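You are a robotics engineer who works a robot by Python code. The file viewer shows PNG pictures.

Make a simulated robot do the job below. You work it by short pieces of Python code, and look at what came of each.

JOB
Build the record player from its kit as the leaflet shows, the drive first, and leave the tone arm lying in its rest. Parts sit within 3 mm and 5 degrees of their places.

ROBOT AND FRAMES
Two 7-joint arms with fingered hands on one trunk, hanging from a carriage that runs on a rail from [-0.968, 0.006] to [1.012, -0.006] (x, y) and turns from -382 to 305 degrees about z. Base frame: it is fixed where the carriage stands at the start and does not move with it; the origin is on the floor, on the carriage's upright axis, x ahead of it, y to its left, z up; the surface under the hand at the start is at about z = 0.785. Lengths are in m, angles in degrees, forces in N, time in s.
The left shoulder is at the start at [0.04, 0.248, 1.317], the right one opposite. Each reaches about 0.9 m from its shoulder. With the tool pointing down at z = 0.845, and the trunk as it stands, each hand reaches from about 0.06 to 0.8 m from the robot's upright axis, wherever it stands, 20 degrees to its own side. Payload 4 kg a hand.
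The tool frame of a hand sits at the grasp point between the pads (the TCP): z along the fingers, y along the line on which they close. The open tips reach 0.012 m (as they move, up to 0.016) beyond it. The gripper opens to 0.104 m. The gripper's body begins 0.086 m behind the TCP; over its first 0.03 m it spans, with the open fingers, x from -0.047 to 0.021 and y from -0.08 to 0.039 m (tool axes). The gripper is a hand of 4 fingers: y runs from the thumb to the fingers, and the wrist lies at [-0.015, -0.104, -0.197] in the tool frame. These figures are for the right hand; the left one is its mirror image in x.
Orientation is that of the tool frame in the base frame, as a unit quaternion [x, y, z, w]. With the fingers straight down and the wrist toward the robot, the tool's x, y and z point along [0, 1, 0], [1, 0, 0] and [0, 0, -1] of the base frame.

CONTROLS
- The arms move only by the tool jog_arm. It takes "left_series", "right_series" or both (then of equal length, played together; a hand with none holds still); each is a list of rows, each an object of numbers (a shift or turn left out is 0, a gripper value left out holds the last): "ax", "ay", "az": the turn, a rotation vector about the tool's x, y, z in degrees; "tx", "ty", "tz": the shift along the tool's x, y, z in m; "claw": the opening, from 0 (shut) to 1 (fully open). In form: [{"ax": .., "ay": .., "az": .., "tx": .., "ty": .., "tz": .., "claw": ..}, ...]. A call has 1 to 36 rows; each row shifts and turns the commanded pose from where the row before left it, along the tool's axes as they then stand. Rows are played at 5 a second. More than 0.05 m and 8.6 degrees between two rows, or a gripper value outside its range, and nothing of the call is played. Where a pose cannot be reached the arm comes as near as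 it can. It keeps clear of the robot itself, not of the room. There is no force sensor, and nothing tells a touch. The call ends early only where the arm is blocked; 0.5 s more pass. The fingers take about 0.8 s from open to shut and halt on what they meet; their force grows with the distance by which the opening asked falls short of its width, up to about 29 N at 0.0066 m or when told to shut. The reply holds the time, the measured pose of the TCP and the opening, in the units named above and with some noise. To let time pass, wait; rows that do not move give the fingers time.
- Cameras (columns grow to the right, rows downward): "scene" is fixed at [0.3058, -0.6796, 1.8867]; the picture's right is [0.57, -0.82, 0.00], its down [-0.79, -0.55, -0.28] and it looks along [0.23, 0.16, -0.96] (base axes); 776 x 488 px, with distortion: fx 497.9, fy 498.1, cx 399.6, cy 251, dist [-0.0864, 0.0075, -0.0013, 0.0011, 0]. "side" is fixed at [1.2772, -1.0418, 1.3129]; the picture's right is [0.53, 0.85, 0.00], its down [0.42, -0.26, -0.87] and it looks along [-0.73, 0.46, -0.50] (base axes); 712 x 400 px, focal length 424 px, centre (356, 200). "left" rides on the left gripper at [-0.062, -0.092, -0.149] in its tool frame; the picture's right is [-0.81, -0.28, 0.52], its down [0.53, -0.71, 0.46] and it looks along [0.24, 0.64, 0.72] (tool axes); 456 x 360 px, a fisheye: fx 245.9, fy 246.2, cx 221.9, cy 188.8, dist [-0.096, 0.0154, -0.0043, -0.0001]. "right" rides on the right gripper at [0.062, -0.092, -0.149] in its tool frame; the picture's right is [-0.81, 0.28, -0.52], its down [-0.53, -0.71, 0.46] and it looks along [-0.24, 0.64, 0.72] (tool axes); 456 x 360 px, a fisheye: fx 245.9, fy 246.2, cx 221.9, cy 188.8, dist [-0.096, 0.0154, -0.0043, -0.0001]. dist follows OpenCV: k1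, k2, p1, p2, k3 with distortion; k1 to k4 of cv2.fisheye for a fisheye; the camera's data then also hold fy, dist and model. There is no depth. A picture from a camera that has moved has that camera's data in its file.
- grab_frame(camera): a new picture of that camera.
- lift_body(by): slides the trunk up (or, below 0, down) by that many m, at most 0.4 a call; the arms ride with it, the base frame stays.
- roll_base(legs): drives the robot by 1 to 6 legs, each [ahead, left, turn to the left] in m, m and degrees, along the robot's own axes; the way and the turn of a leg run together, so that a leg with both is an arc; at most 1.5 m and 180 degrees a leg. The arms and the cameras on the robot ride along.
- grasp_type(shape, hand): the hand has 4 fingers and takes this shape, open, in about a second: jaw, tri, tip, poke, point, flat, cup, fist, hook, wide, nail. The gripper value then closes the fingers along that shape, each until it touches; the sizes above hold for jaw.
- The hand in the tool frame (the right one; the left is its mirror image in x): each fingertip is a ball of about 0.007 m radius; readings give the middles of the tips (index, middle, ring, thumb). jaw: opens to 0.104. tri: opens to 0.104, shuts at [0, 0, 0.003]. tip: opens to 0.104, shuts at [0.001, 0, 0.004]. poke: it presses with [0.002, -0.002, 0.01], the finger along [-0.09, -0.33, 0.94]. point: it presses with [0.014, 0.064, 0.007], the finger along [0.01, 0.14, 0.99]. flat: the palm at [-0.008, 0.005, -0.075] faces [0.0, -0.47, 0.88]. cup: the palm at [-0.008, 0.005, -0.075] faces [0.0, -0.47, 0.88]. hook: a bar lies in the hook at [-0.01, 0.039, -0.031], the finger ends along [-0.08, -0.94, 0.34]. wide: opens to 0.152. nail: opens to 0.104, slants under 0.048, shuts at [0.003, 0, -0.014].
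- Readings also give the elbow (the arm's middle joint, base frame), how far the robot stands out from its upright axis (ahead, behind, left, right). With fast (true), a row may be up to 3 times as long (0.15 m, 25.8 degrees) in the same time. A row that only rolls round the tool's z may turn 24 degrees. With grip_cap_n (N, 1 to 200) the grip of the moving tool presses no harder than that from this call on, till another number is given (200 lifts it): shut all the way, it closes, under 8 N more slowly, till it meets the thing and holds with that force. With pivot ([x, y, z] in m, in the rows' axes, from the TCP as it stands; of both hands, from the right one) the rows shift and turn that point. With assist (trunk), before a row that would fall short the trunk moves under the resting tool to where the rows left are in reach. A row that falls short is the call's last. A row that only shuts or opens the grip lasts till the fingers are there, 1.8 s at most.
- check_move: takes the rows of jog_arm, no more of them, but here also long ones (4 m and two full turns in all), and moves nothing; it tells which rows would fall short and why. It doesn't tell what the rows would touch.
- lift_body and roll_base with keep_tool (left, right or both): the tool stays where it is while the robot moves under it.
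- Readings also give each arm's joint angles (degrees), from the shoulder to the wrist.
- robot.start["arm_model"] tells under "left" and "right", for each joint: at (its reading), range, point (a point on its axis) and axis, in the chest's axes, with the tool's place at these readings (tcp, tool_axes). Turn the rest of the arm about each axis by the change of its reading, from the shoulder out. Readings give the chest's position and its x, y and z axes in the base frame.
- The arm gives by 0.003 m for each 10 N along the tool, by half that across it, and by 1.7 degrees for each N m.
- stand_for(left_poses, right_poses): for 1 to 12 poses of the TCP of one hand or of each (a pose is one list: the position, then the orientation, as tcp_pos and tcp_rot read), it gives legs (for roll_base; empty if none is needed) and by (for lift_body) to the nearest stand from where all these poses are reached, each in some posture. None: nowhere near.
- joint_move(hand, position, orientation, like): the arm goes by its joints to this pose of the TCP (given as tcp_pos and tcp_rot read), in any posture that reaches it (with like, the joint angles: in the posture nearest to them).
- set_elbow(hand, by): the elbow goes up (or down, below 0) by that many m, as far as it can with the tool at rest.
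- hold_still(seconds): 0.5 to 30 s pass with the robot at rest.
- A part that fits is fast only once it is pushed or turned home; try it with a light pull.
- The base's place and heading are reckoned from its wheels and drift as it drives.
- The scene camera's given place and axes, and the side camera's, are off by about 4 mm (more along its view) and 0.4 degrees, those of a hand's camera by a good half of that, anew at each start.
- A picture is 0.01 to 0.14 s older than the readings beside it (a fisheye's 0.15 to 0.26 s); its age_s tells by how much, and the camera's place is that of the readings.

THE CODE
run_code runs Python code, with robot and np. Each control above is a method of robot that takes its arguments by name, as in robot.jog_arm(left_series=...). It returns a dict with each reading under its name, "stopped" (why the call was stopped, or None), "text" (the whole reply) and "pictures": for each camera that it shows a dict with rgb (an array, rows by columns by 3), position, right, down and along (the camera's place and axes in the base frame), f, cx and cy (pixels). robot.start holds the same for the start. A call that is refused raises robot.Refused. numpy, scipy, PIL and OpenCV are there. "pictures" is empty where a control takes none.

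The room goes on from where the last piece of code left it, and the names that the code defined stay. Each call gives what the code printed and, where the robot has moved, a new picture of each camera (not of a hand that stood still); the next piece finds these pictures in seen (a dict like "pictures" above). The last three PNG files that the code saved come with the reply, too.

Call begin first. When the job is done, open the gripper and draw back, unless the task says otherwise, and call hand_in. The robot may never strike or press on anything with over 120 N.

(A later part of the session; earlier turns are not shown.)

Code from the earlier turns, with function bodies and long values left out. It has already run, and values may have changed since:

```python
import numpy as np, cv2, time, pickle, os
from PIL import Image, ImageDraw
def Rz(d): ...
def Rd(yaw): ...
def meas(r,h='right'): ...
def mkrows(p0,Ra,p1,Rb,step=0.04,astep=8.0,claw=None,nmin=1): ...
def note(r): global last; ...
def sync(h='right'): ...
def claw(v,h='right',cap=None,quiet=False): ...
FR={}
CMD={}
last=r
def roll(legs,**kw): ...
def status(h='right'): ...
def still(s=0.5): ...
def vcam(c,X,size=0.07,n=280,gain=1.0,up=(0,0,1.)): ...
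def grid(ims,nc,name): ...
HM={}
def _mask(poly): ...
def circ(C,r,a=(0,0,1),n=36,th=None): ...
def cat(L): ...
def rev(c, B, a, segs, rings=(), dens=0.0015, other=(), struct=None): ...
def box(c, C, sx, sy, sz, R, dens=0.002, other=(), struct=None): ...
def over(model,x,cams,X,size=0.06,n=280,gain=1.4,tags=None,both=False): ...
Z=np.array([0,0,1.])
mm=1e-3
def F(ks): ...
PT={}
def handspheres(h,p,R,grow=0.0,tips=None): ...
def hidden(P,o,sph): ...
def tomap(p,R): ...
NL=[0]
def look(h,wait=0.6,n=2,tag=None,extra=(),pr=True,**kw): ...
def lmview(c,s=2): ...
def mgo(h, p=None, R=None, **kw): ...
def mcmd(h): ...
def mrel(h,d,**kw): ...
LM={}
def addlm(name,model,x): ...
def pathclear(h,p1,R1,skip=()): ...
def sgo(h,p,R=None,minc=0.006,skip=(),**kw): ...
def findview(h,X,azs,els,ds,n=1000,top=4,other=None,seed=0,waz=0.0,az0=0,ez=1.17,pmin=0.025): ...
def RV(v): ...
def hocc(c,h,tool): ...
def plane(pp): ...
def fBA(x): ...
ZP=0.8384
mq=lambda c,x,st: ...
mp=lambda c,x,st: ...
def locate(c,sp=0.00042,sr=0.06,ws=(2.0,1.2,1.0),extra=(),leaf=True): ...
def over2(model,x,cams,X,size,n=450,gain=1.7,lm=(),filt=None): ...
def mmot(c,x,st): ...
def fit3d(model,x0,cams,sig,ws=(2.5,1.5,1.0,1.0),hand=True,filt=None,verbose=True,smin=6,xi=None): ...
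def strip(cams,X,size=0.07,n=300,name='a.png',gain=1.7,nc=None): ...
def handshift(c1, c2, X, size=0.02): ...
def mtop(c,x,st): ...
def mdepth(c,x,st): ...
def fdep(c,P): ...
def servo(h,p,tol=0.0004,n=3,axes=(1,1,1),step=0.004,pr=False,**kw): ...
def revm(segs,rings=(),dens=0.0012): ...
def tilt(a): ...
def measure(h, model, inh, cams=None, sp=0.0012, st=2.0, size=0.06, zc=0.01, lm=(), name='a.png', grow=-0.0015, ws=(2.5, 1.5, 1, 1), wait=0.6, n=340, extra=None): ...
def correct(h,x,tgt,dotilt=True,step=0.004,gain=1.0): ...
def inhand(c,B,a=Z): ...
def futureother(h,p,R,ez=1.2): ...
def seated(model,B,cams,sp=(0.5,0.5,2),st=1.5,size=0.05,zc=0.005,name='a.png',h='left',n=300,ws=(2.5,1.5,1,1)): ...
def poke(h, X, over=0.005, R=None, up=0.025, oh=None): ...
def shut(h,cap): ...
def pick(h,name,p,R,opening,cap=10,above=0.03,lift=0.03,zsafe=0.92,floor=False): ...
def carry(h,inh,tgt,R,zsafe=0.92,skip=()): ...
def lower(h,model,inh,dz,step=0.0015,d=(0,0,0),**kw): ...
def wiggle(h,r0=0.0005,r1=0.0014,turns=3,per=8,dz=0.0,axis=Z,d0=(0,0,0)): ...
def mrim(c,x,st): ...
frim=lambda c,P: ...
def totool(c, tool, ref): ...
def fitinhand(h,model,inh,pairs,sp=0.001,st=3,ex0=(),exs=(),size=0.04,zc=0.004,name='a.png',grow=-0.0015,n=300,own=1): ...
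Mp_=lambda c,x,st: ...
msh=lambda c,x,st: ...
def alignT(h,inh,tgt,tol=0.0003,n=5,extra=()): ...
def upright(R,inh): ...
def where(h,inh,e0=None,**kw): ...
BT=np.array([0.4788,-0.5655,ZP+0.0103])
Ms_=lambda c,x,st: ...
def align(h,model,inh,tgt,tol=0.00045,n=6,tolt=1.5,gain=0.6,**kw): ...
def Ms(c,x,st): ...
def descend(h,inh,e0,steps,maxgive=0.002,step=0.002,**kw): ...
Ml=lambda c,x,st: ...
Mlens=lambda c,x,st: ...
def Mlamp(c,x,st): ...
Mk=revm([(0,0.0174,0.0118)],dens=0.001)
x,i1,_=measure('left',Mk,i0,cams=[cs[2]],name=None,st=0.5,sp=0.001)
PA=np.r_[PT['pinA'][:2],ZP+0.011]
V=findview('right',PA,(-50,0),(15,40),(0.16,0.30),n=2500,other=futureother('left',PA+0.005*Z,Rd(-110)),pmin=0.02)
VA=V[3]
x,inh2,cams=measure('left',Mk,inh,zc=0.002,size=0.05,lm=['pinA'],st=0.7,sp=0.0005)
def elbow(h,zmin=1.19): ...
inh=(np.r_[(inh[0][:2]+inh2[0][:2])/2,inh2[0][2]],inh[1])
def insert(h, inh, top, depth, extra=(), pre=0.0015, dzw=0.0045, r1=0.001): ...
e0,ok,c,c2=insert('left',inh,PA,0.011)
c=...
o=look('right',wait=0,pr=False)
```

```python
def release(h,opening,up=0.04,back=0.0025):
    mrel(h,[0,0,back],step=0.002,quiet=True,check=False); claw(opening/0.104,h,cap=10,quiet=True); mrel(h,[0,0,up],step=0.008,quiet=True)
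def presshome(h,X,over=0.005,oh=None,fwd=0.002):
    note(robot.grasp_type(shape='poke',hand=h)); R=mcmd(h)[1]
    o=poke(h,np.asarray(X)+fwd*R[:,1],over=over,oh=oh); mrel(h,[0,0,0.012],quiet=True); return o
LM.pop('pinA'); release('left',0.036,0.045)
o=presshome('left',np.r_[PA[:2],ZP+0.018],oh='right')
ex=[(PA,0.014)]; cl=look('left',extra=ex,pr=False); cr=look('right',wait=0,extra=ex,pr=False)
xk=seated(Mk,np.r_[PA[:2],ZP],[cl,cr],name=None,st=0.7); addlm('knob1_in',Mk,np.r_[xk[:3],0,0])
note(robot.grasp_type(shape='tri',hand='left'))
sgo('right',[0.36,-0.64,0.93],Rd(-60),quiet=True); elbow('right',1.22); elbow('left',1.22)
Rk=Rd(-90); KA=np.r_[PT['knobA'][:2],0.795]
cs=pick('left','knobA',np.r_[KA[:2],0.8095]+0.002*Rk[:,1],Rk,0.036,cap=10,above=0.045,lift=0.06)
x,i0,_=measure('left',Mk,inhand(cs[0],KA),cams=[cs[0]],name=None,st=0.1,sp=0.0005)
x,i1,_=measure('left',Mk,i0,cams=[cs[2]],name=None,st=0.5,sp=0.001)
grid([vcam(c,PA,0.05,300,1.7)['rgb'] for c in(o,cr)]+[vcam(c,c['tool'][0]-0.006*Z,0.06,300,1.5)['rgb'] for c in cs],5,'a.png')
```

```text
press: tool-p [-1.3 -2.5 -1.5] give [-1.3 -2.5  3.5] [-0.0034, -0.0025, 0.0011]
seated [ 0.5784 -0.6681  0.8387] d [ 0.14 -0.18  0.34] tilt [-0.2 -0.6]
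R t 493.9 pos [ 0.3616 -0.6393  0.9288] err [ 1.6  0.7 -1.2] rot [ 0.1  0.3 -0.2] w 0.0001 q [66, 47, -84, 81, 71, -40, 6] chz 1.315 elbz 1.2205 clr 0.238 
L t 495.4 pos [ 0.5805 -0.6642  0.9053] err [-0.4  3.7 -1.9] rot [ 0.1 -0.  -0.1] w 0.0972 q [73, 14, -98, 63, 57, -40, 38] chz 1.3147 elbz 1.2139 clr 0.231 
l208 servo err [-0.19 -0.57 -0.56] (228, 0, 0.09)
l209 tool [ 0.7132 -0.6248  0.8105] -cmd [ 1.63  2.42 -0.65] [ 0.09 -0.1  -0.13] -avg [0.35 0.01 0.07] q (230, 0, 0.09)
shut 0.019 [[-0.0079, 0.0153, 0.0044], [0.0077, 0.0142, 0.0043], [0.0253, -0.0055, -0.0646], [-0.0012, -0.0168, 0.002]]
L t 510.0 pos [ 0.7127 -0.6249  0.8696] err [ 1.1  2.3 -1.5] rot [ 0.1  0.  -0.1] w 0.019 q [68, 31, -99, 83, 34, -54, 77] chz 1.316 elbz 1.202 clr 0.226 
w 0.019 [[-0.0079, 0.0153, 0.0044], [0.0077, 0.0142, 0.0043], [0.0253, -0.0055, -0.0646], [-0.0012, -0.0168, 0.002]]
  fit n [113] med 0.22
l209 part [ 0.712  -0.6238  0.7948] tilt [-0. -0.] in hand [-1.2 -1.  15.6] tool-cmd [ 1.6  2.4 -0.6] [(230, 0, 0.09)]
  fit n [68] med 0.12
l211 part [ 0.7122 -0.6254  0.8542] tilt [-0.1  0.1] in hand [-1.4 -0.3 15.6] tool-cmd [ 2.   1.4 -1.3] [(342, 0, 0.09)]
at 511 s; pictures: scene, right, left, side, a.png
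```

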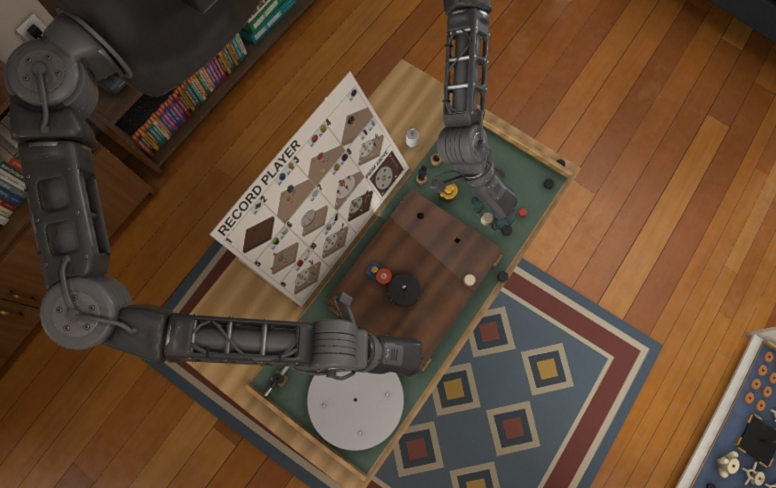

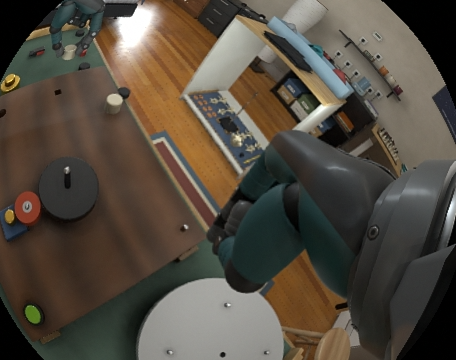

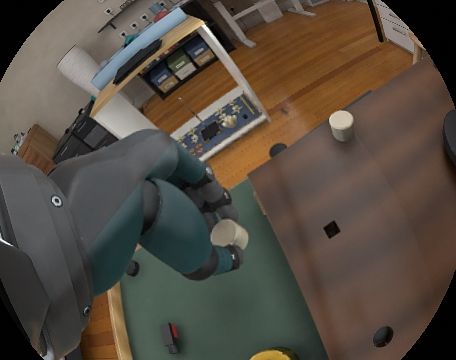

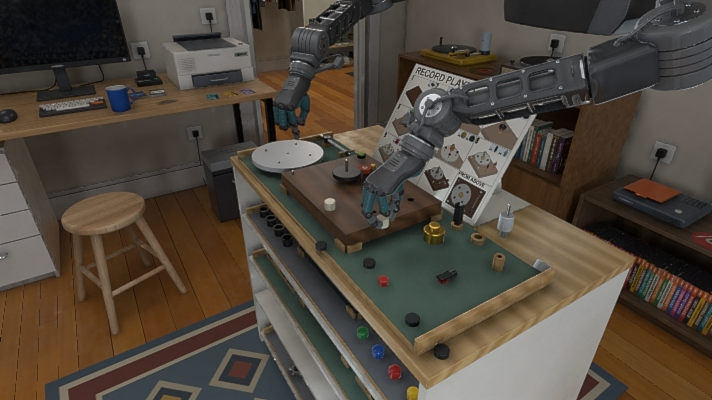

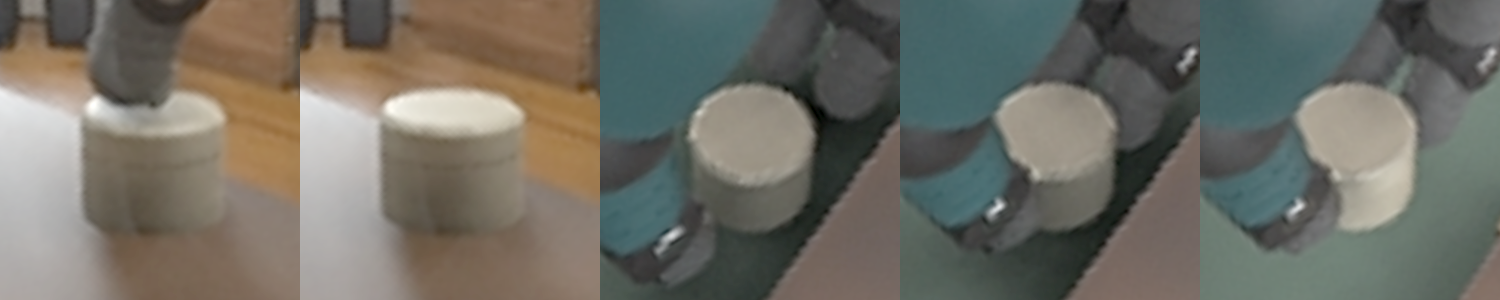

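```python
inh=i1
def mplat(c,x,st):
    # x: centre of top, radius, thickness, hole radius
    return rev(c,x[:3],Z,[(-x[4],0,x[3])],[(0,x[5])],dens=0.0008,struct=st)
ks='C2 C3 C4 C5 r6 l30 l40 l157 B3 l113'
def fother(c,P):
    oh='left' if c['cam']=='right' else 'right'
    return ~hidden(P,c['position'],handspheres(oh,*tomap(*meas(c['read'],oh)),0.004,c['read'][oh+'_fingertips']))
PT['platter']=fit3d(mplat,[0.2365,-0.6155,0.8295,0.1,0.012,0.004],F(ks),[3*mm]*3+[2*mm,3*mm,mm],ws=(5,3,2,1,1),filt=fother); xq=PT['platter']; print(xq)
def mpins(c,x,st):
    # x: radius, angle, height, pin radius
    L_=[];S=[]
    for i in range(4):
        a=np.radians(x[1]+90*i); P,T,s_=rev(c,xq[:3]+x[0]*np.array([np.cos(a),np.sin(a),0]),Z,[(0,x[2],x[3])],dens=0.001,struct=None if st is None else st[i]); L_.append((P,T)); S.append(s_)
    return (*cat(L_),S)
PT['ppins']=fit3d(mpins,[0.066,45,0.006,0.0023],F(ks),[2*mm,2,2*mm,0.4*mm],ws=(4,3,2,1,1),filt=fother,smin=4); print(PT['ppins'])
ims=over(mplat,xq,F('C3 l30 l157'),xq[:3],0.25,n=400)
for k in ('C3','C5'): ims+=over(mpins,PT['ppins'],F(k),xq[:3]+0.066*np.array([0.707,0.707,0]),0.025,n=400)
grid(ims,5,'a.png')
addlm('platter',mplat,xq)
mgo('left',[0.72,-0.60,0.95],Rd(-100),quiet=True); mgo('right',[0.38,-0.60,0.95],Rd(-70),quiet=True)
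elbow('right',1.24); elbow('left',1.24)
roll([[0.0,-0.22,0]])
```

```text
fit n [74, 74, 65, 111, 83, 128, 128, 120, 117, 132] med 0.13
[ 0.2352 -0.6145  0.8281  0.1003 -0.      0.0036]
  fit n [34, 31, 19, 45, 31, 47, 37, 60, 69, 59] med 0.33
[ 0.0647 44.3886  0.0028  0.0015]
R t 513.4 pos [ 0.3815 -0.5998  0.9508] err [1.5 0.2 0.8] rot [0.1 0.4 0. ] w 0.0001 q [70, 52, -89, 96, 54, -44, 36] chz 1.3156 elbz 1.2387 clr 0.228 
None [0.5979, -0.0054, -90.9] -> [0.3859, -0.0021, -90.9] [0.3837, -0.002, 1.3147] [[-0.0175, -0.9998, 0.0], [0.9998, -0.0175, 0.0], [0.0, 0.0, 1.0]]
[0.1623, -0.6, 0.9502] [0.985, 0.174, -0.002, -0.001]
at 516 s; pictures: scene, right, left, side, a.png
```

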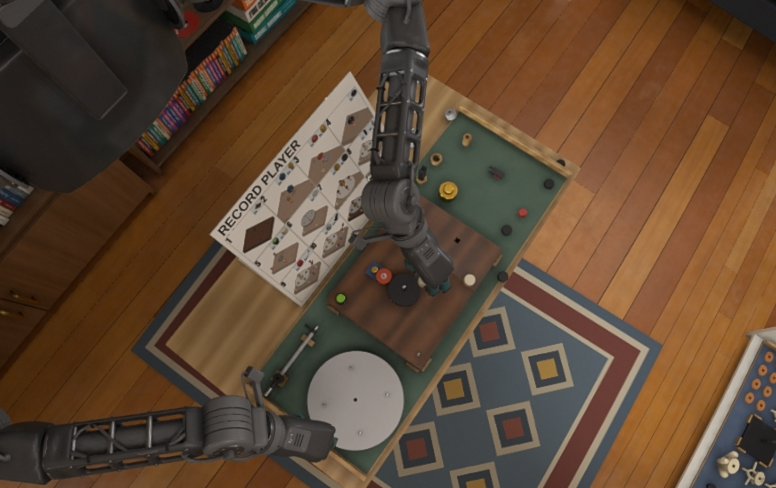

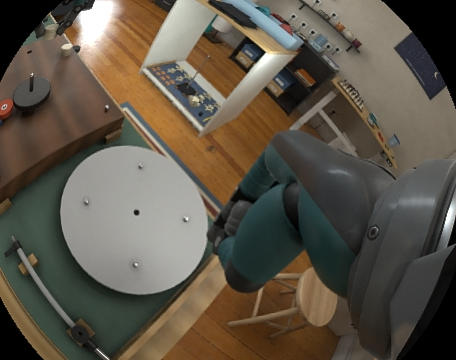

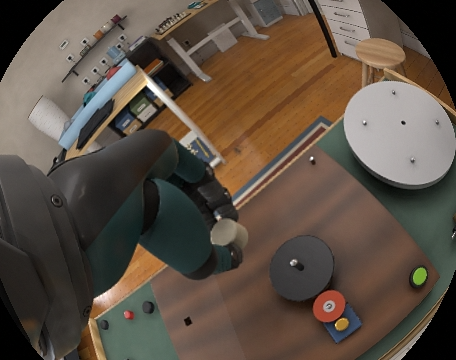

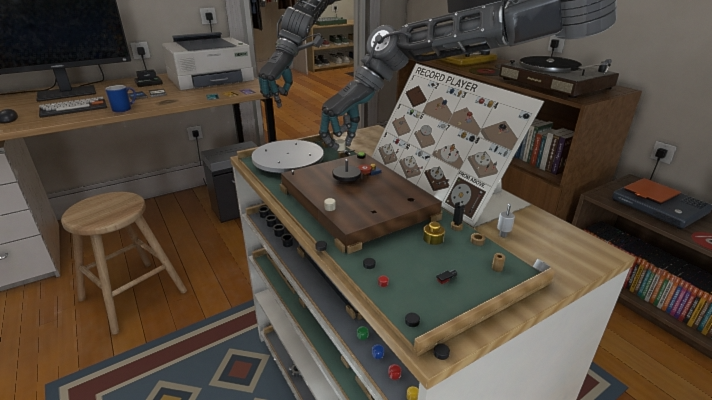

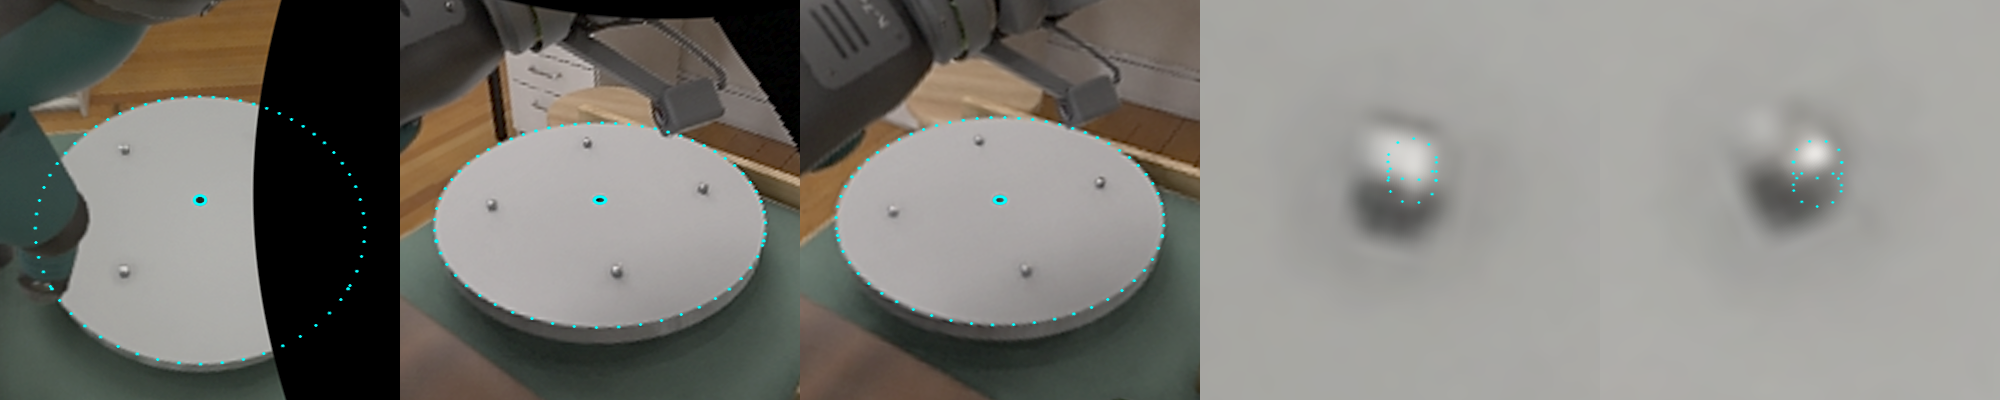

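```python
LM['platter']=lambda c: cat([circ(xq[:3],0.1003,n=80),circ(xq[:3],0.0037,n=16)])
def redrift(hs=('left','right')):
    ds=[]
    for h in hs:
        c=look(h,sp=0.003,sr=0.3,ws=(5,3.5,2.5,1.5,1,1)); ds.append(np.r_[c['tool'][0]-c['avg'][0],np.degrees(c['corr'][3:])]); print('   ',(ds[-1][:3]*1e3).round(2),ds[-1][3:].round(2))
    return ds
ds=redrift()
Image.fromarray(np.hstack([lmview(FR['l%d'%(NL[0]-1)],1.5),lmview(FR['r%d'%NL[0]],1.5)])).save('a.png')
```

```text
l212 tool [ 0.5039 -0.5969  0.9491] -cmd [-0.2   0.64 -0.39] [-0.09  0.06  0.14] -avg [ 0.28 -0.06 -0.18] q (775, 0, 0.08)
    [ 0.28 -0.06 -0.18] [-0.03  0.08  0.05]
r213 tool [ 0.1625 -0.5996  0.9505] -cmd [0.18 0.41 0.31] [0.35 0.02 0.01] -avg [-0.43 -0.57  0.07] q (457, 0, 0.07)
    [-0.43 -0.57  0.07] [ 0.36 -0.01  0.16]
at 517 s; pictures: scene, side, a.png
```

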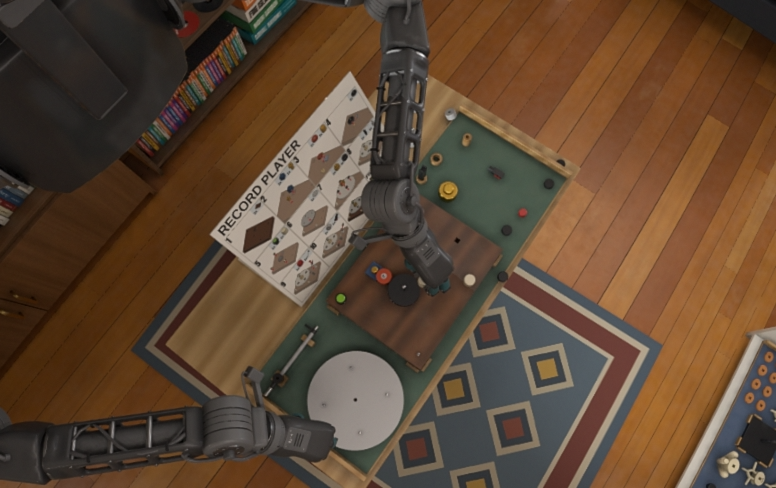

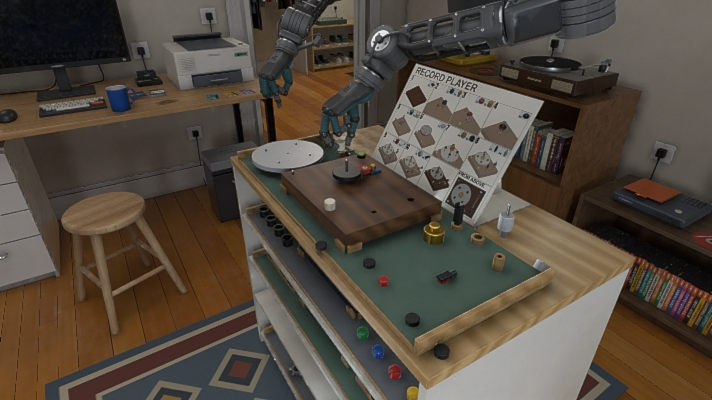

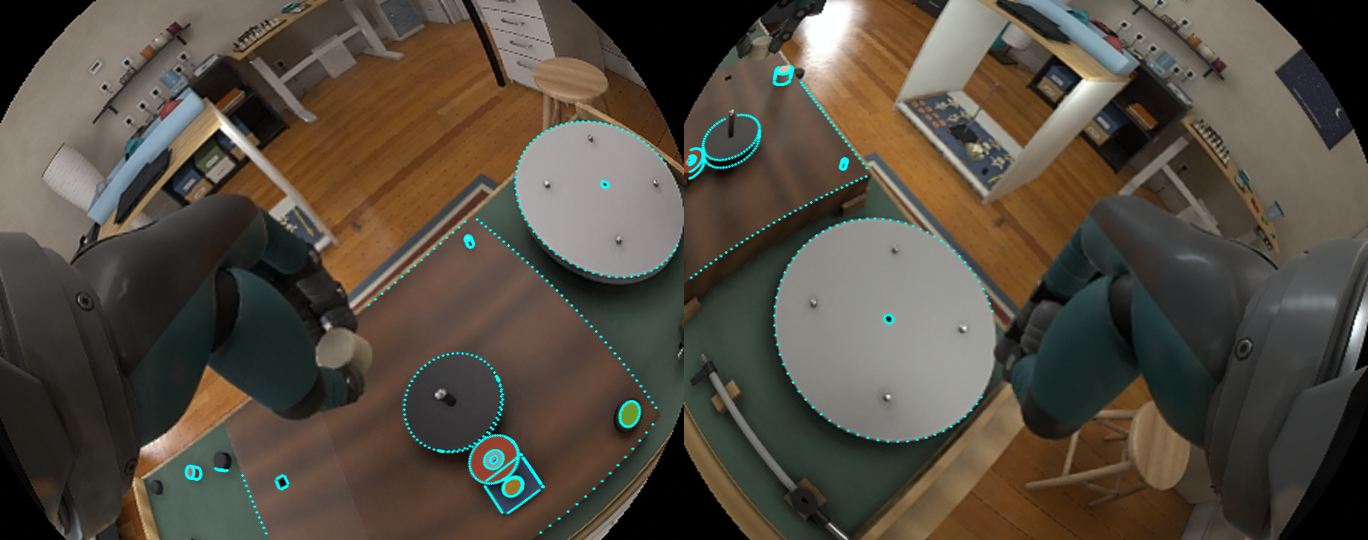

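```python
PB=np.r_[PT['pinB'][:2],ZP+0.011]
sgo('right',VA[0]+[-0.195,0.0,0.003],VA[1])
carry('left',inh,PB+0.008*Z,Rd(-118),zsafe=0.93); elbow('left',1.2)
x,inh2,cams=measure('left',Mk,inh,zc=0.002,size=0.05,lm=['pinB'],st=0.7,sp=0.0005,n=250); print((inh2[0]-inh[0])*1e3)
inh=(np.r_[(inh[0][:2]+inh2[0][:2])/2,inh2[0][2]],inh[1])
e0,ok,c,c2=insert('left',inh,PB,0.011)
print(ok,handshift(c,c2,c['tool'][0]+c['tool'][1]@(inh[0]+0.0174*inh[1]),0.008))
if ok: c,g=descend('left',inh,e0,[0.004,0.003,0.002,0.002],maxgive=0.0025)
status('left')
```

```text
R t 519.2 pos [ 0.2653 -0.7244  0.8974] err [0.5 2.4 0.7] rot [ 0.1 -0.1 -0.1] w 0.0001 q [33, 20, -44, 61, -22, 9, 38] chz 1.3158 elbz 1.0675 clr 0.259 
L t 521.9 pos [ 0.3855 -0.6676  0.8724] err [-1.7  0.4 -0.6] rot [-0.2 -0.2  0.2] w 0.0186 q [70, 14, -98, 59, 56, -36, 36] chz 1.3181 elbz 1.2018 clr 0.175 
  fit n [54, 83] med 0.3
l214 part [ 0.3843 -0.6667  0.8577] tilt [0.8 1.2] in hand [-2.3 -0.1 14.3] tool-cmd [-0.9  0.2 -1. ] [(116, 0, 0.07), (245, 0, 0.08)]
[-0.8926  0.2534 -1.2978]
l217 align err [-0.1  -0.19  0.96] tilt [-0.2  0.1] (114, 0, 0.06)
l218 part(if not slipped) [ 0.3865 -0.6671  0.8477] give [0.4 0.1 0.3]
True (array([0., 0.]), 0.99)
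l219 part(if not slipped) [ 0.3866 -0.6669  0.8437] give [0.6 0.3 0.4]
l220 part(if not slipped) [ 0.3865 -0.6669  0.8413] give [0.4 0.3 0.9]
l221 part(if not slipped) [ 0.3862 -0.6669  0.8392] give [0.1 0.2 0.9]
l222 part(if not slipped) [ 0.386  -0.667   0.8384] give [-0.1  0.2  2.1]
L t 535.5 pos [ 0.3869 -0.6672  0.8523] err [-1.6  0.8  0.8] rot [-0.3 -0.1  0.1] w 0.0179 q [69, 13, -100, 57, 57, -34, 36] chz 1.316 elbz 1.1909 clr 0.169
at 536 s; pictures: scene, right, left, side, a.png
```

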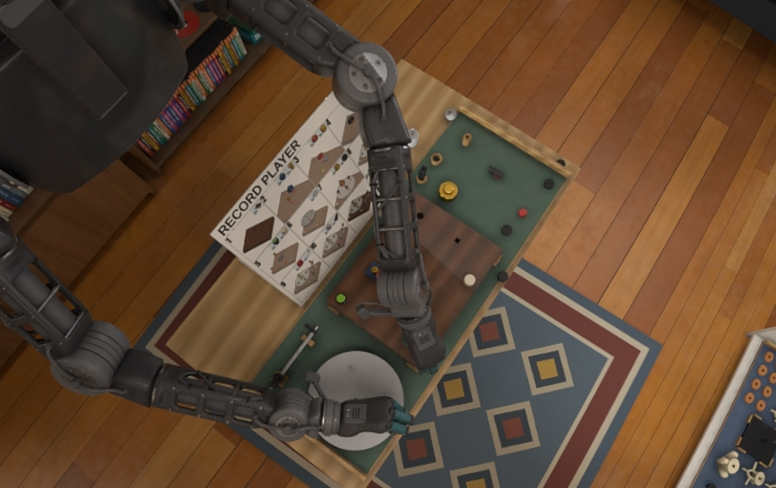

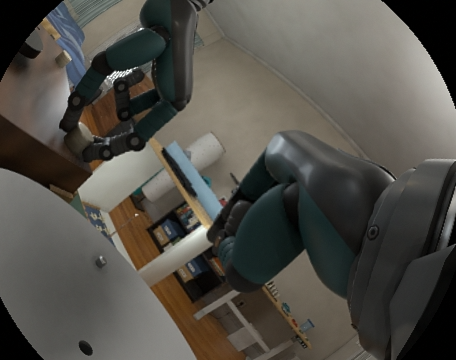

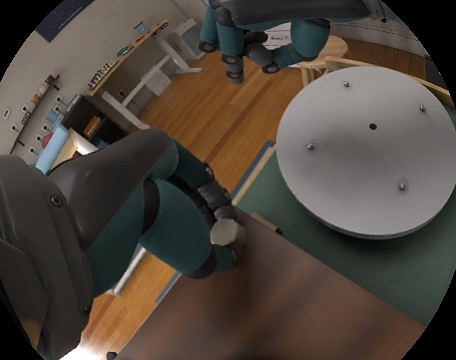

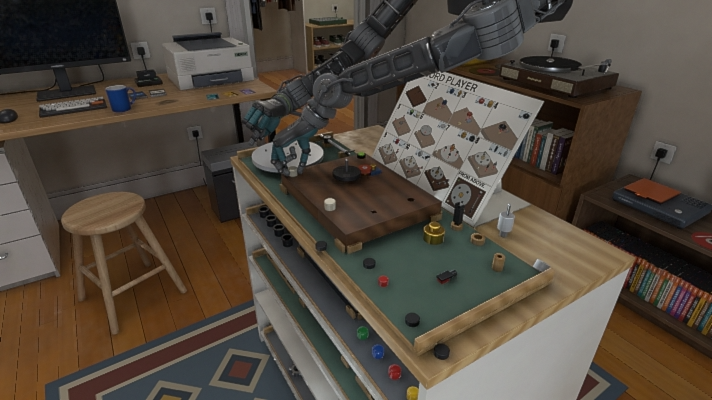

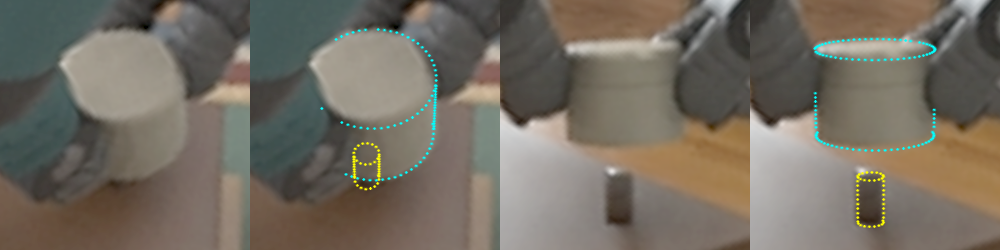

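```python
LM.pop('pinB'); release('left',0.036,0.045)
o=presshome('left',np.r_[PB[:2],ZP+0.018],oh='right')
ex=[(PB,0.014)]; cl=look('left',extra=ex,pr=False); cr=look('right',wait=0,extra=ex,pr=False)
xk=seated(Mk,np.r_[PB[:2],ZP],[cl,cr],name=None,st=0.7); addlm('knob2_in',Mk,np.r_[xk[:3],0,0])
sgo('right',[0.13,-0.62,0.92],Rd(-72),quiet=True); elbow('right',1.2)
c1=look('right')
sgo('left',[0.40,-0.60,0.92],Rd(-135),quiet=True); c2=look('left')
mth=lambda c,x,st: rev(c,np.r_[xq[:2],x[0]],Z,[(0,0.003,0.1003)],dens=0.0008,struct=st)
fb=lambda c,P:(P[:,2]<P[:,2].min()+1e-4)
for z0 in(0.812,0.816): print('bottom',fit3d(mth,[z0],F('l30 l157 l113 B3 l40')+[c2],[4*mm],ws=(3,2,1,1),filt=fb,smin=3))
mrim2=lambda c,x,st: box(c,np.array([x[0],-0.562,(0.785+0.8137)/2]),0.01,0.322,0.8137-0.785,Rz(-0.3),dens=0.006,struct=st)
xr2=fit3d(mrim2,[0.105],F('C5 C6 r213')+[c1],[10*mm],ws=(10,6,3,2,1),filt=lambda c,P:P[:,2]>0.81); print(xr2)
ims=[vcam(c,PB,0.05,300,1.7)['rgb'] for c in(cr,)]+[vcam(FR['D0'],xq[:3]-0.01*Z,0.25,300,1.5)['rgb'],vcam(c2,xq[:3]+[0.09,0.03,-0.008],0.08,300,1.5)['rgb']]+over(mrim2,xr2,F('C5 C6'),[0.11,-0.5,0.81],0.2,n=300)
grid(ims,5,'a.png')
```

```text
press: tool-p [-1.3 -3.3 -1.5] give [-1.3 -3.3  3.5] [-0.0028, -0.0023, 0.0023]
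seated [ 0.3864 -0.6671  0.8387] d [ 0.24 -0.03  0.3 ] tilt [ 0.2 -0.5]
r228 tool [ 0.1311 -0.6197  0.9208] -cmd [1.06 0.28 0.77] [ 0.15 -0.    0.04] -avg [-0.45  0.36  0.01] q (377, 0, 0.09)
l229 tool [ 0.3983 -0.598   0.9181] -cmd [-1.71  1.99 -1.94] [-0.3  -0.    0.26] -avg [ 0.7  -0.29  0.15] q (379, 0, 0.09)
  fit n [24, 23, 25, 24, 22, 21] med 0.13
bottom [0.8164]
  fit n [24, 23, 25, 24, 22, 22] med 0.12
bottom [0.8164]
  fit n [14, 58, 23, 24] med 0.28
[0.1089]
at 553 s; pictures: scene, right, left, side, a.png
```

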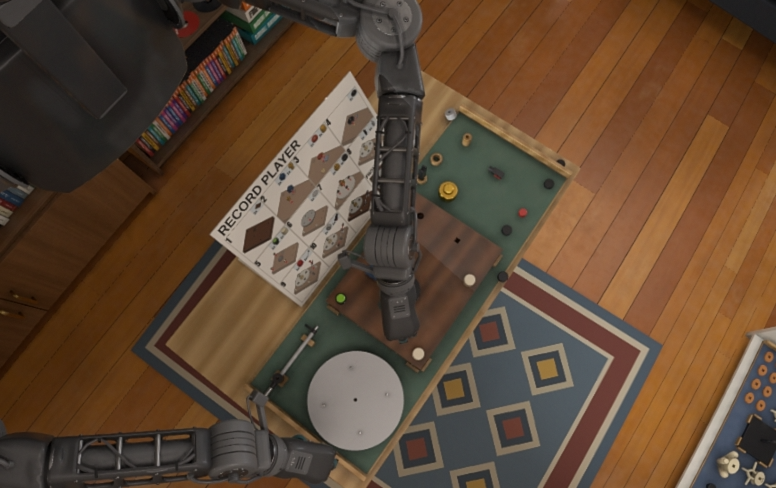

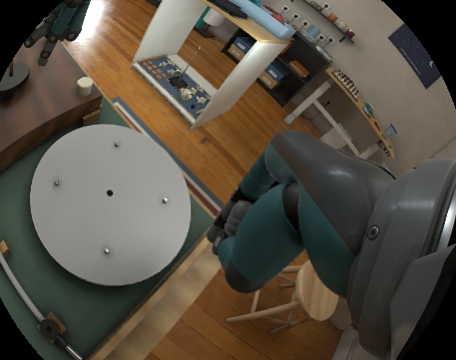

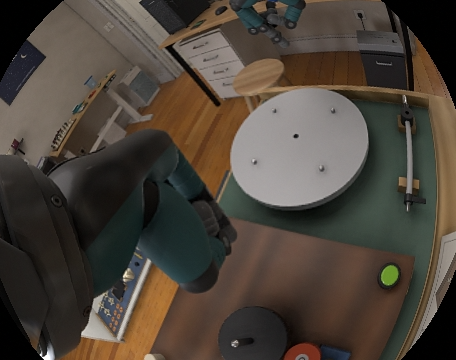

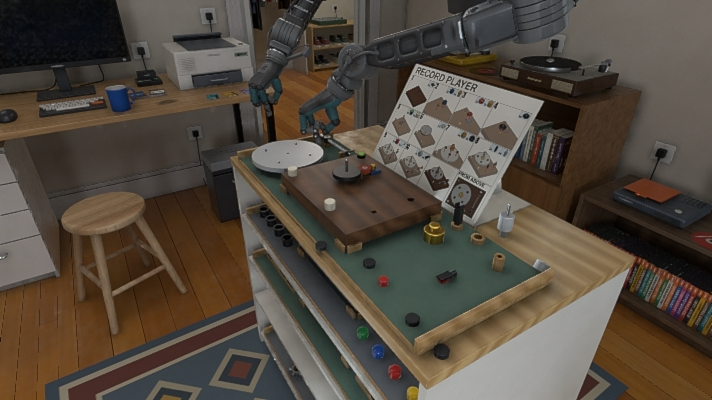

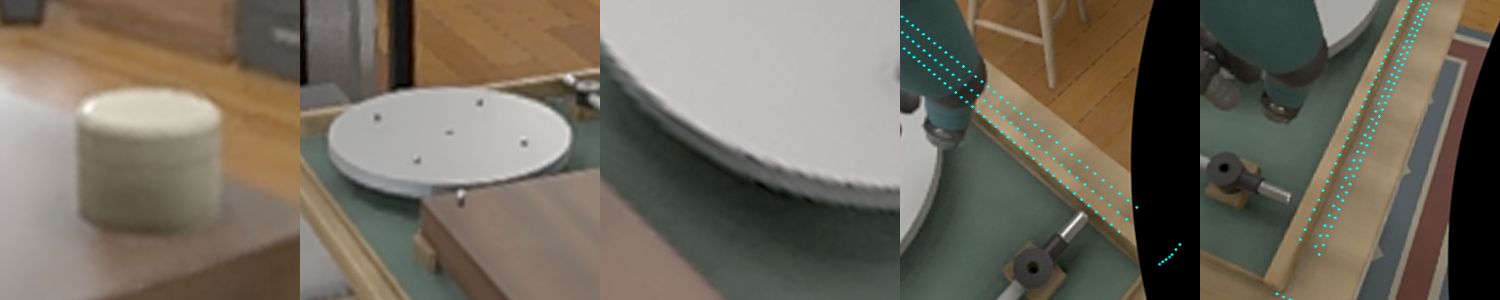

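```python
def go2(tl,tr,step=0.02,astep=8,check=True,quiet=False,nmin=1,**kw):
    T={'left':tl,'right':tr}; n=nmin
    for h in T:
        p,R=T[h]; T[h]=(np.array(p,float),CMD[h][1] if R is None else R); n=max(n,len(mkrows(*CMD[h],*T[h],step,astep)))
    rows={h:mkrows(*CMD[h],*T[h],1,90,nmin=n) for h in T}
    for i in range(0,n,36):
        a={h+'_series':rows[h][i:i+36] for h in T}
        if check:
            c=robot.check_move(**a)
            if 'fall short' in c['text']: raise RuntimeError(c['text'])
        r=note(robot.jog_arm(**a,**kw))
        if r['stopped']: print(r['text']); sync('left'); sync('right'); raise RuntimeError('stopped')
    for h in T: CMD[h]=T[h]
    if not quiet: status('left'); status('right')
def rel2(dl,dr=None,**kw): 
    dr=dl if dr is None else dr
    go2((CMD['left'][0]+np.array(dl,float),None),(CMD['right'][0]+np.array(dr,float),None),**kw)
phi=30; U=np.array([np.cos(np.radians(phi)),np.sin(np.radians(phi)),0])
RL=RV(np.cross(Z,U)*13)@Rd(-90+phi); RRt=RV(np.cross(Z,-U)*13)@Rd(-90+phi)
PC=np.r_[xq[:2],0.8224]
def grip_poses(C,gap): return (C+U*(0.1043+gap)-RL@np.array([0,0,0.0032]),RL),(C-U*(0.1043+gap)-RRt@np.array([0,0,0.0032]),RRt)
for h in('left','right'):
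    note(robot.grasp_type(shape='tip',hand=h)); claw(0.35,h,cap=200)
go2(*grip_poses(PC+0.08*Z,0.006)); elbow('left',1.24); elbow('right',1.2)
go2(*grip_poses(PC+0.022*Z,0.005),step=0.015)
cl=look('left'); cr=look('right',wait=0)
# reach at the far end
tl,tr=grip_poses(np.r_[BT[:2],0.905],0)
print(robot.check_move(left_series=mkrows(*CMD['left'],*tl,1,90,nmin=8),right_series=mkrows(*CMD['right'],*tr,1,90,nmin=8))['text'][:200])
```

```text
w 0.0298 tips [[-0.0002, 0.0204, 0.0028], [0.0086, -0.0043, -0.0476], [0.025, -0.007, -0.0565], [-0.0006, -0.0217, 0.0032]] 
w 0.0331 tips [[-0.0001, 0.0246, 0.0042], [-0.0093, -0.0037, -0.0471], [-0.0245, -0.0073, -0.0547], [-0.0004, -0.0259, 0.0033]] 
L t 561.0 pos [ 0.3296 -0.5582  0.9047] err [-1.8  0.8 -0.8] rot [ 0.1 -0.1  0.2] w 0.0351 q [59, 11, -88, 84, 21, -85, 114] chz 1.3136 elbz 1.1474 clr 0.122 
R t 561.0 pos [ 0.1386 -0.6682  0.9056] err [-0.5  1.8  0.1] rot [ 0.1  0.2 -0.2] w 0.0352 q [70, 39, -92, 59, 111, -37, -22] chz 1.3136 elbz 1.2228 clr 0.374 
L t 562.3 pos [ 0.33   -0.5586  0.9052] err [-1.4  0.4 -0.3] rot [-0.  -0.2  0.1] w 0.0351 q [80, 8, -112, 85, 41, -75, 131] chz 1.3112 elbz 1.2403 clr 0.185 
L t 563.4 pos [ 0.3287 -0.5594  0.8464] err [-1.8  0.1 -1.1] rot [-0.  -0.2 -0. ] w 0.0351 q [73, 4, -114, 76, 36, -70, 131] chz 1.3152 elbz 1.206 clr 0.158 
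R t 563.4 pos [ 0.1421 -0.6677  0.8475] err [ 2.1  1.8 -0. ] rot [ 0.1  0.2 -0.2] w 0.0352 q [64, 33, -89, 49, 114, -35, -31] chz 1.3152 elbz 1.187 clr 0.353 
l230 tool [ 0.3301 -0.5603  0.8469] -cmd [-0.43 -0.75 -0.59] [-0.03 -0.17  0.18] -avg [ 0.67 -0.17  0.16] q (256, 0, 0.11)
r231 tool [ 0.1404 -0.6682  0.8475] -cmd [0.45 1.38 0.03] [ 0.02  0.24 -0.26] -avg [-0.14  0.4  -0.77] q (325, 0, 0.06)
every row is in reach
left fingertips at the last pose, as now bent (base frame): [[0.581, -0.534, 0.903], [0.584, -0.499, 0.952], [0.598, -0.487, 0.956], [0.556, -0.49, 0.904]]
right fingertips at th
at 564 s; pictures: scene, right, left, side
```

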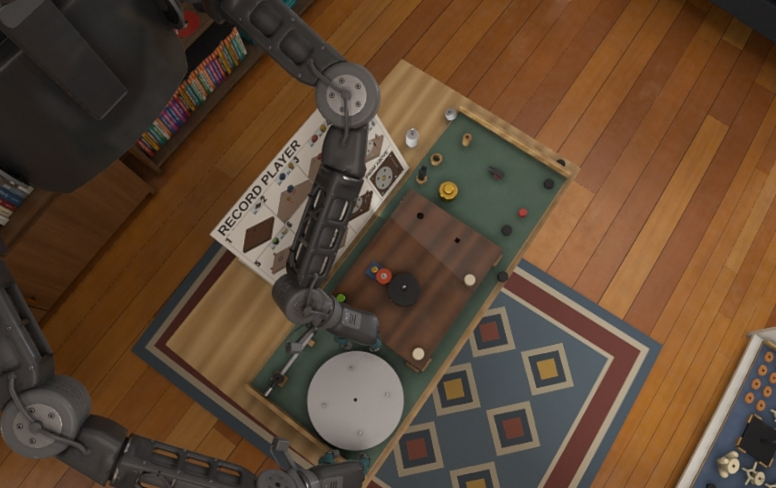

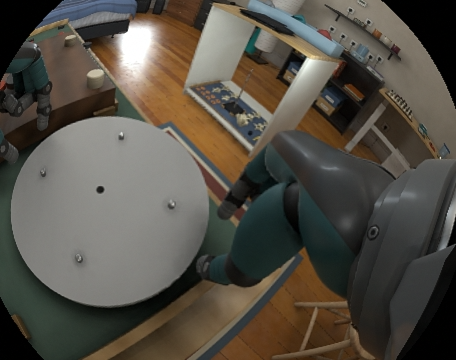

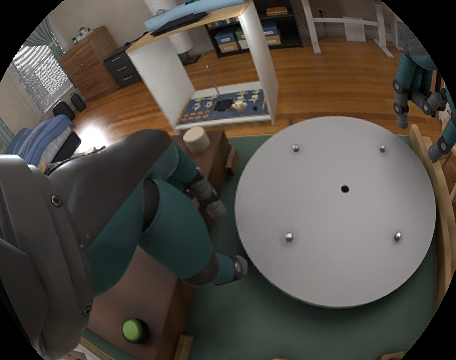

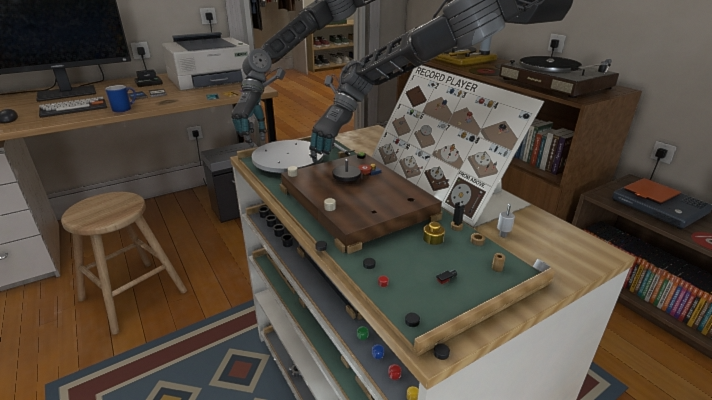

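```python
eL=cl['tool'][0]-cl['cmd'][0]; eR=cr['tool'][0]-cr['cmd'][0]
def gp(C,gap):
    (a,Ra),(b,Rb)=grip_poses(C,gap); return (a-eL,Ra),(b-eR,Rb)
go2(*gp(PC+0.0003*Z,0.003),step=0.006,quiet=True)
cl=look('left'); cr=look('right',wait=0); eL=cl['tool'][0]-cl['cmd'][0]; eR=cr['tool'][0]-cr['cmd'][0]
LMplat=LM.pop('platter')
Mpl=lambda c,x,st:(*cat([circ(x[:3],0.1003,RV([x[3],x[4],0])@Z,n=80),circ(x[:3],0.0037,RV([x[3],x[4],0])@Z,n=16)]),1)
def fboth(c,P):
    return ~hidden(P,c['position'],sum([handspheres(h,*meas(c['read'],h),0.002,c['read'][h+'_fingertips'])[:-9] for h in('left','right')],[]))
def platocc(C): return [(np.asarray(C)+r*np.array([np.cos(t),np.sin(t),0])-0.005*Z,0.016) for r,n in((0.09,30),(0.066,20),(0.042,12),(0.015,5)) for t in np.arange(n)*2*np.pi/n]
def platlook(C,pr=True,wait=0.6,ws=(3,2,1,1)):
    ex=platocc(C); cl=look('left',wait=wait,pr=False,extra=ex); cr=look('right',wait=0,pr=False,extra=ex)
    x=fit3d(Mpl,np.r_[C,0,0],[cl,cr],[3*mm]*3+[2,2],filt=fboth,ws=ws,verbose=False)
    gl=cl['tool'][0]-cl['cmd'][0]-eL; gr=cr['tool'][0]-cr['cmd'][0]-eR
    print('platter',x[:3],x[3:].round(1),'give out L %.1f R %.1f z %.1f %.1f'%(gl@U*1e3,-gr@U*1e3,gl[2]*1e3,gr[2]*1e3),'tips',[(np.array(last[h+'_fingertips'])[[0,3]]*1e3).round().astype(int).tolist() for h in('left','right')],cl['q'],cr['q'])
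    return x,cl,cr
for gap in(0.0,-0.002,-0.004,-0.006):
    go2(*gp(PC+0.0003*Z,gap),step=0.0015,quiet=True,check=False); x,cl,cr=platlook(xq[:3])
grid([vcam(cl,PC-U*0.1+0.01*Z,0.11,400,1.6)['rgb'],vcam(cr,PC+U*0.1+0.01*Z,0.11,400,1.6)['rgb']],2,'a.png')
```

```text
l232 tool [ 0.3281 -0.5594  0.826 ] -cmd [-1.12  0.37 -0.41] [-0.03 -0.15  0.21] -avg [ 0.73  0.1  -0.01] q (368, 0, 0.09)
r233 tool [ 0.1405 -0.6683  0.8266] -cmd [-0.74  1.59  0.81] [ 0.1   0.21 -0.26] -avg [ 0.03  0.08 -0.28] q (333, 0, 0.06)
platter [ 0.2352 -0.6142  0.8287] [-0.1 -0.1] give out L 0.8 R 0.2 z -0.2 0.2 tips [[[0, 25, 4], [0, -26, 3]], [[0, 25, 4], [0, -26, 3]]] (265, 0, 0.08) (257, 0, 0.07)
platter [ 0.2355 -0.6144  0.8286] [ 0.1 -0. ] give out L 1.6 R -0.1 z -0.3 -0.0 tips [[[0, 25, 4], [1, -26, 3]], [[0, 25, 3], [0, -26, 3]]] (259, 0, 0.1) (265, 0, 0.06)
platter [ 0.2352 -0.6143  0.8286] [-0.1 -0.1] give out L 2.1 R 1.8 z -0.4 -0.5 tips [[[0, 26, 4], [1, -26, 3]], [[0, 23, 2], [-2, -25, 3]]] (253, 0, 0.1) (262, 0, 0.05)
platter [ 0.2356 -0.6142  0.8284] [-0.1 -0. ] give out L 3.8 R 2.4 z -0.4 -0.6 tips [[[0, 25, 4], [1, -27, 2]], [[-1, 24, 4], [0, -25, 3]]] (248, 0, 0.08) (258, 0, 0.05)
at 572 s; pictures: scene, right, left, side, a.png
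```

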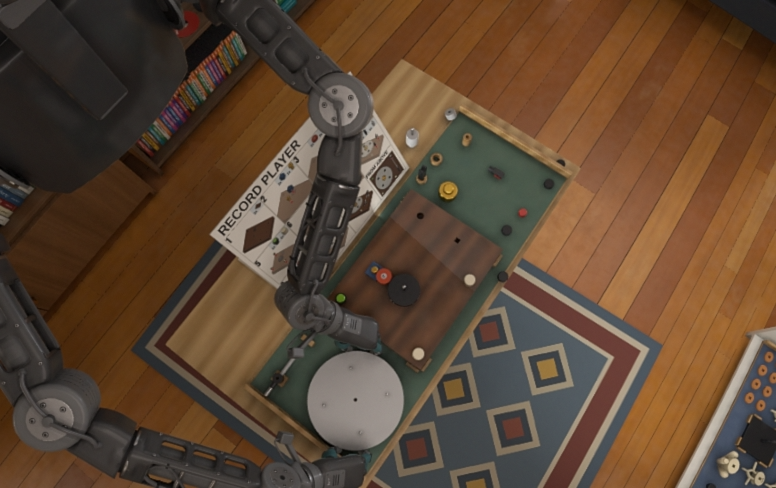

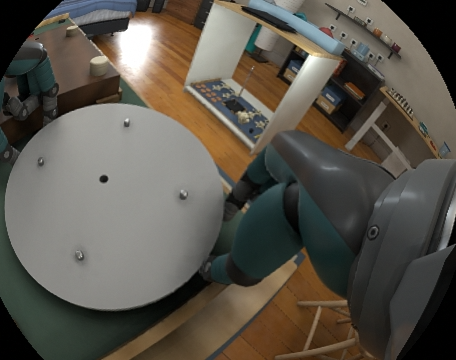

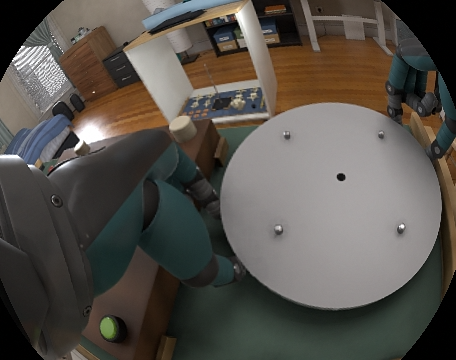

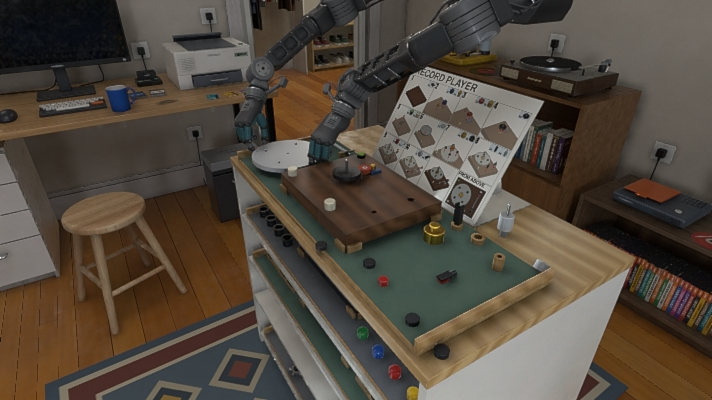

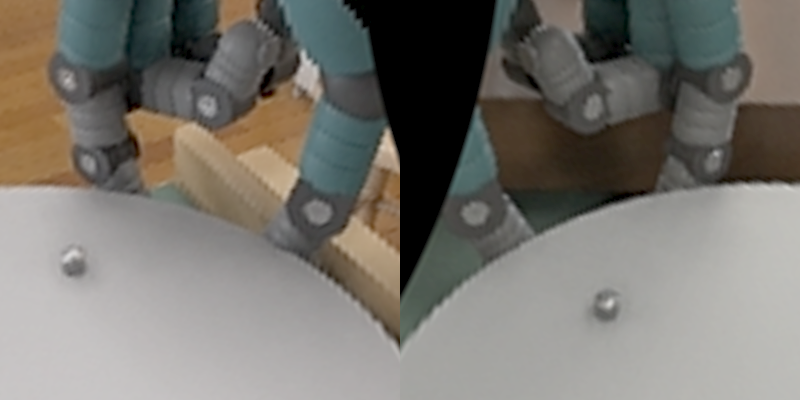

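```python
rel2([0,0,0.006],step=0.0015,quiet=True,check=False); x,cl,cr=platlook(xq[:3]+0.005*Z)
still(1.5); x,cl,cr=platlook(x[:3])
off=x[:3]-(cl['tool'][0]+cr['tool'][0])/2; print(off)
```

```text
platter [ 0.2359 -0.6149  0.8285] [-0.  -0.1] give out L 4.1 R 1.3 z -2.3 -1.3 tips [[[0, 25, 4], [0, -27, 4]], [[0, 26, 3], [-3, -26, 4]]] (227, 0, 0.07) (262, 0, 0.07)
platter [ 0.2359 -0.6149  0.8285] [-0.  -0.1] give out L 4.1 R 1.3 z -2.0 -1.4 tips [[[0, 25, 5], [0, -27, 4]], [[0, 26, 3], [-3, -26, 4]]] (227, 0, 0.09) (270, 0, 0.07)
[-0.0005 -0.0011 -0.0016]
at 576 s; pictures: scene, right, left, side
```

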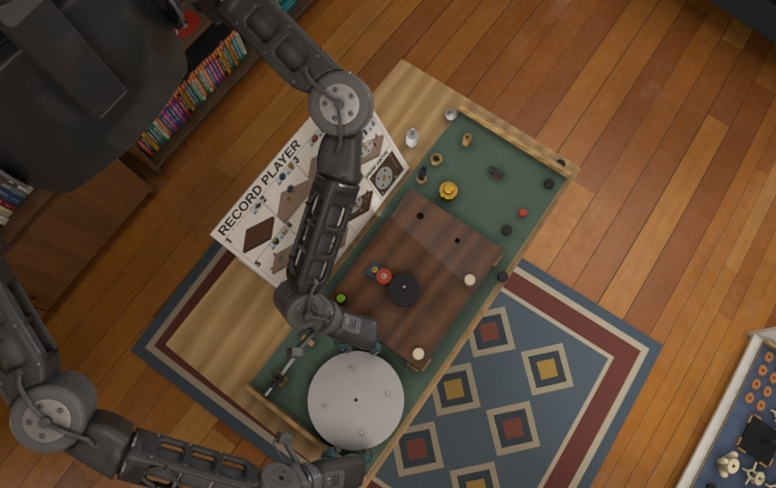

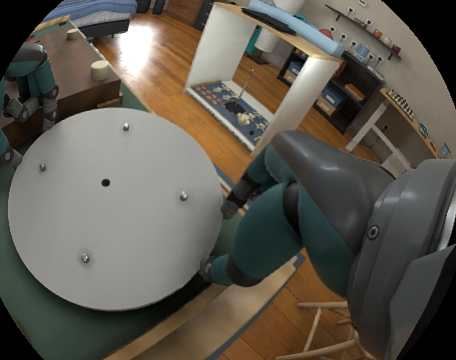

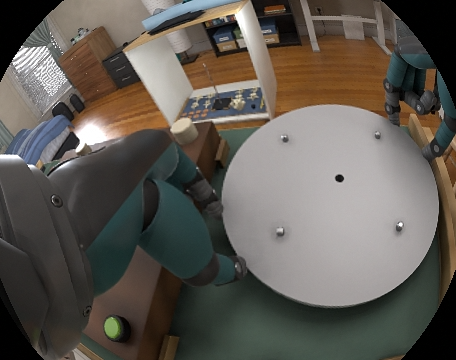

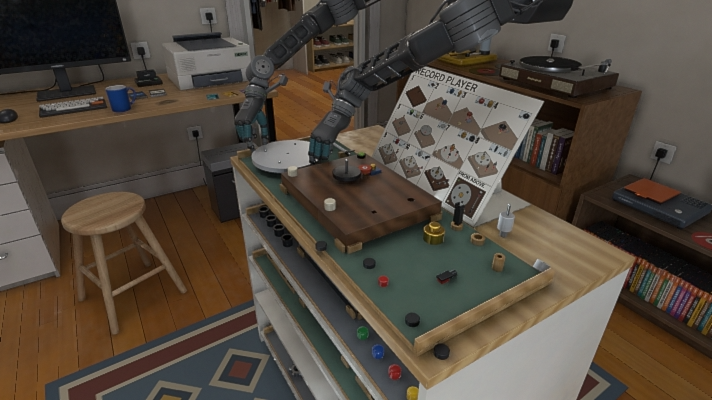

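```python
PC[:2]=x[:2]
go2(*gp(PC+0.006*Z,0.003),step=0.003,quiet=True,check=False)
go2(*gp(PC-0.0005*Z,0.003),step=0.003,quiet=True,check=False)
x,cl,cr=platlook(x[:3]); eL=cl['tool'][0]-cl['cmd'][0]; eR=cr['tool'][0]-cr['cmd'][0]
x0_=x.copy()
rel2([0,0,0],-U*0.004,step=0.002,quiet=True,check=False)
for i in range(4):
    rel2(-U*0.002,[0,0,0],step=0.001,quiet=True,check=False); x,cl,cr=platlook(x[:3]); print('   left moved',2*(i+1),'platter moved',((x[:3]-x0_[:3])@-U*1e3).round(2))
strip([FR['S0'],FR['C3'],FR['r213'],FR['l229']],xq[:3],0.025,n=200,gain=2.2)
```

```text
platter [ 0.2359 -0.6149  0.8286] [-0.  0.] give out L 0.5 R -0.9 z -0.1 -0.8 tips [[[0, 25, 5], [0, -25, 3]], [[0, 25, 4], [0, -26, 3]]] (292, 0, 0.09) (259, 0, 0.06)
platter [ 0.2362 -0.615   0.8287] [0.1 0.2] give out L 0.6 R -1.0 z 0.7 0.2 tips [[[0, 25, 5], [0, -25, 3]], [[0, 25, 4], [0, -26, 3]]] (282, 0, 0.09) (258, 0, 0.06)
   left moved 2 platter moved -0.26
platter [ 0.2361 -0.615   0.8286] [0.1 0. ] give out L 1.3 R -0.9 z 0.6 0.5 tips [[[0, 25, 5], [0, -25, 3]], [[0, 25, 4], [-1, -26, 3]]] (267, 0, 0.08) (264, 0, 0.07)
   left moved 4 platter moved -0.19
platter [ 0.2361 -0.615   0.8285] [-0.   0.1] give out L 1.8 R -0.7 z 0.6 0.5 tips [[[0, 25, 5], [0, -25, 3]], [[0, 25, 4], [-1, -26, 3]]] (259, 0, 0.1) (271, 0, 0.06)
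   left moved 6 platter moved -0.17
platter [ 0.2363 -0.6151  0.8282] [-0. -0.] give out L 2.0 R -1.0 z 0.6 0.3 tips [[[0, 25, 5], [0, -27, 3]], [[0, 25, 4], [-1, -26, 3]]] (247, 0, 0.07) (276, 0, 0.05)
   left moved 8 platter moved -0.26
at 585 s; pictures: scene, right, left, side, a.png
```

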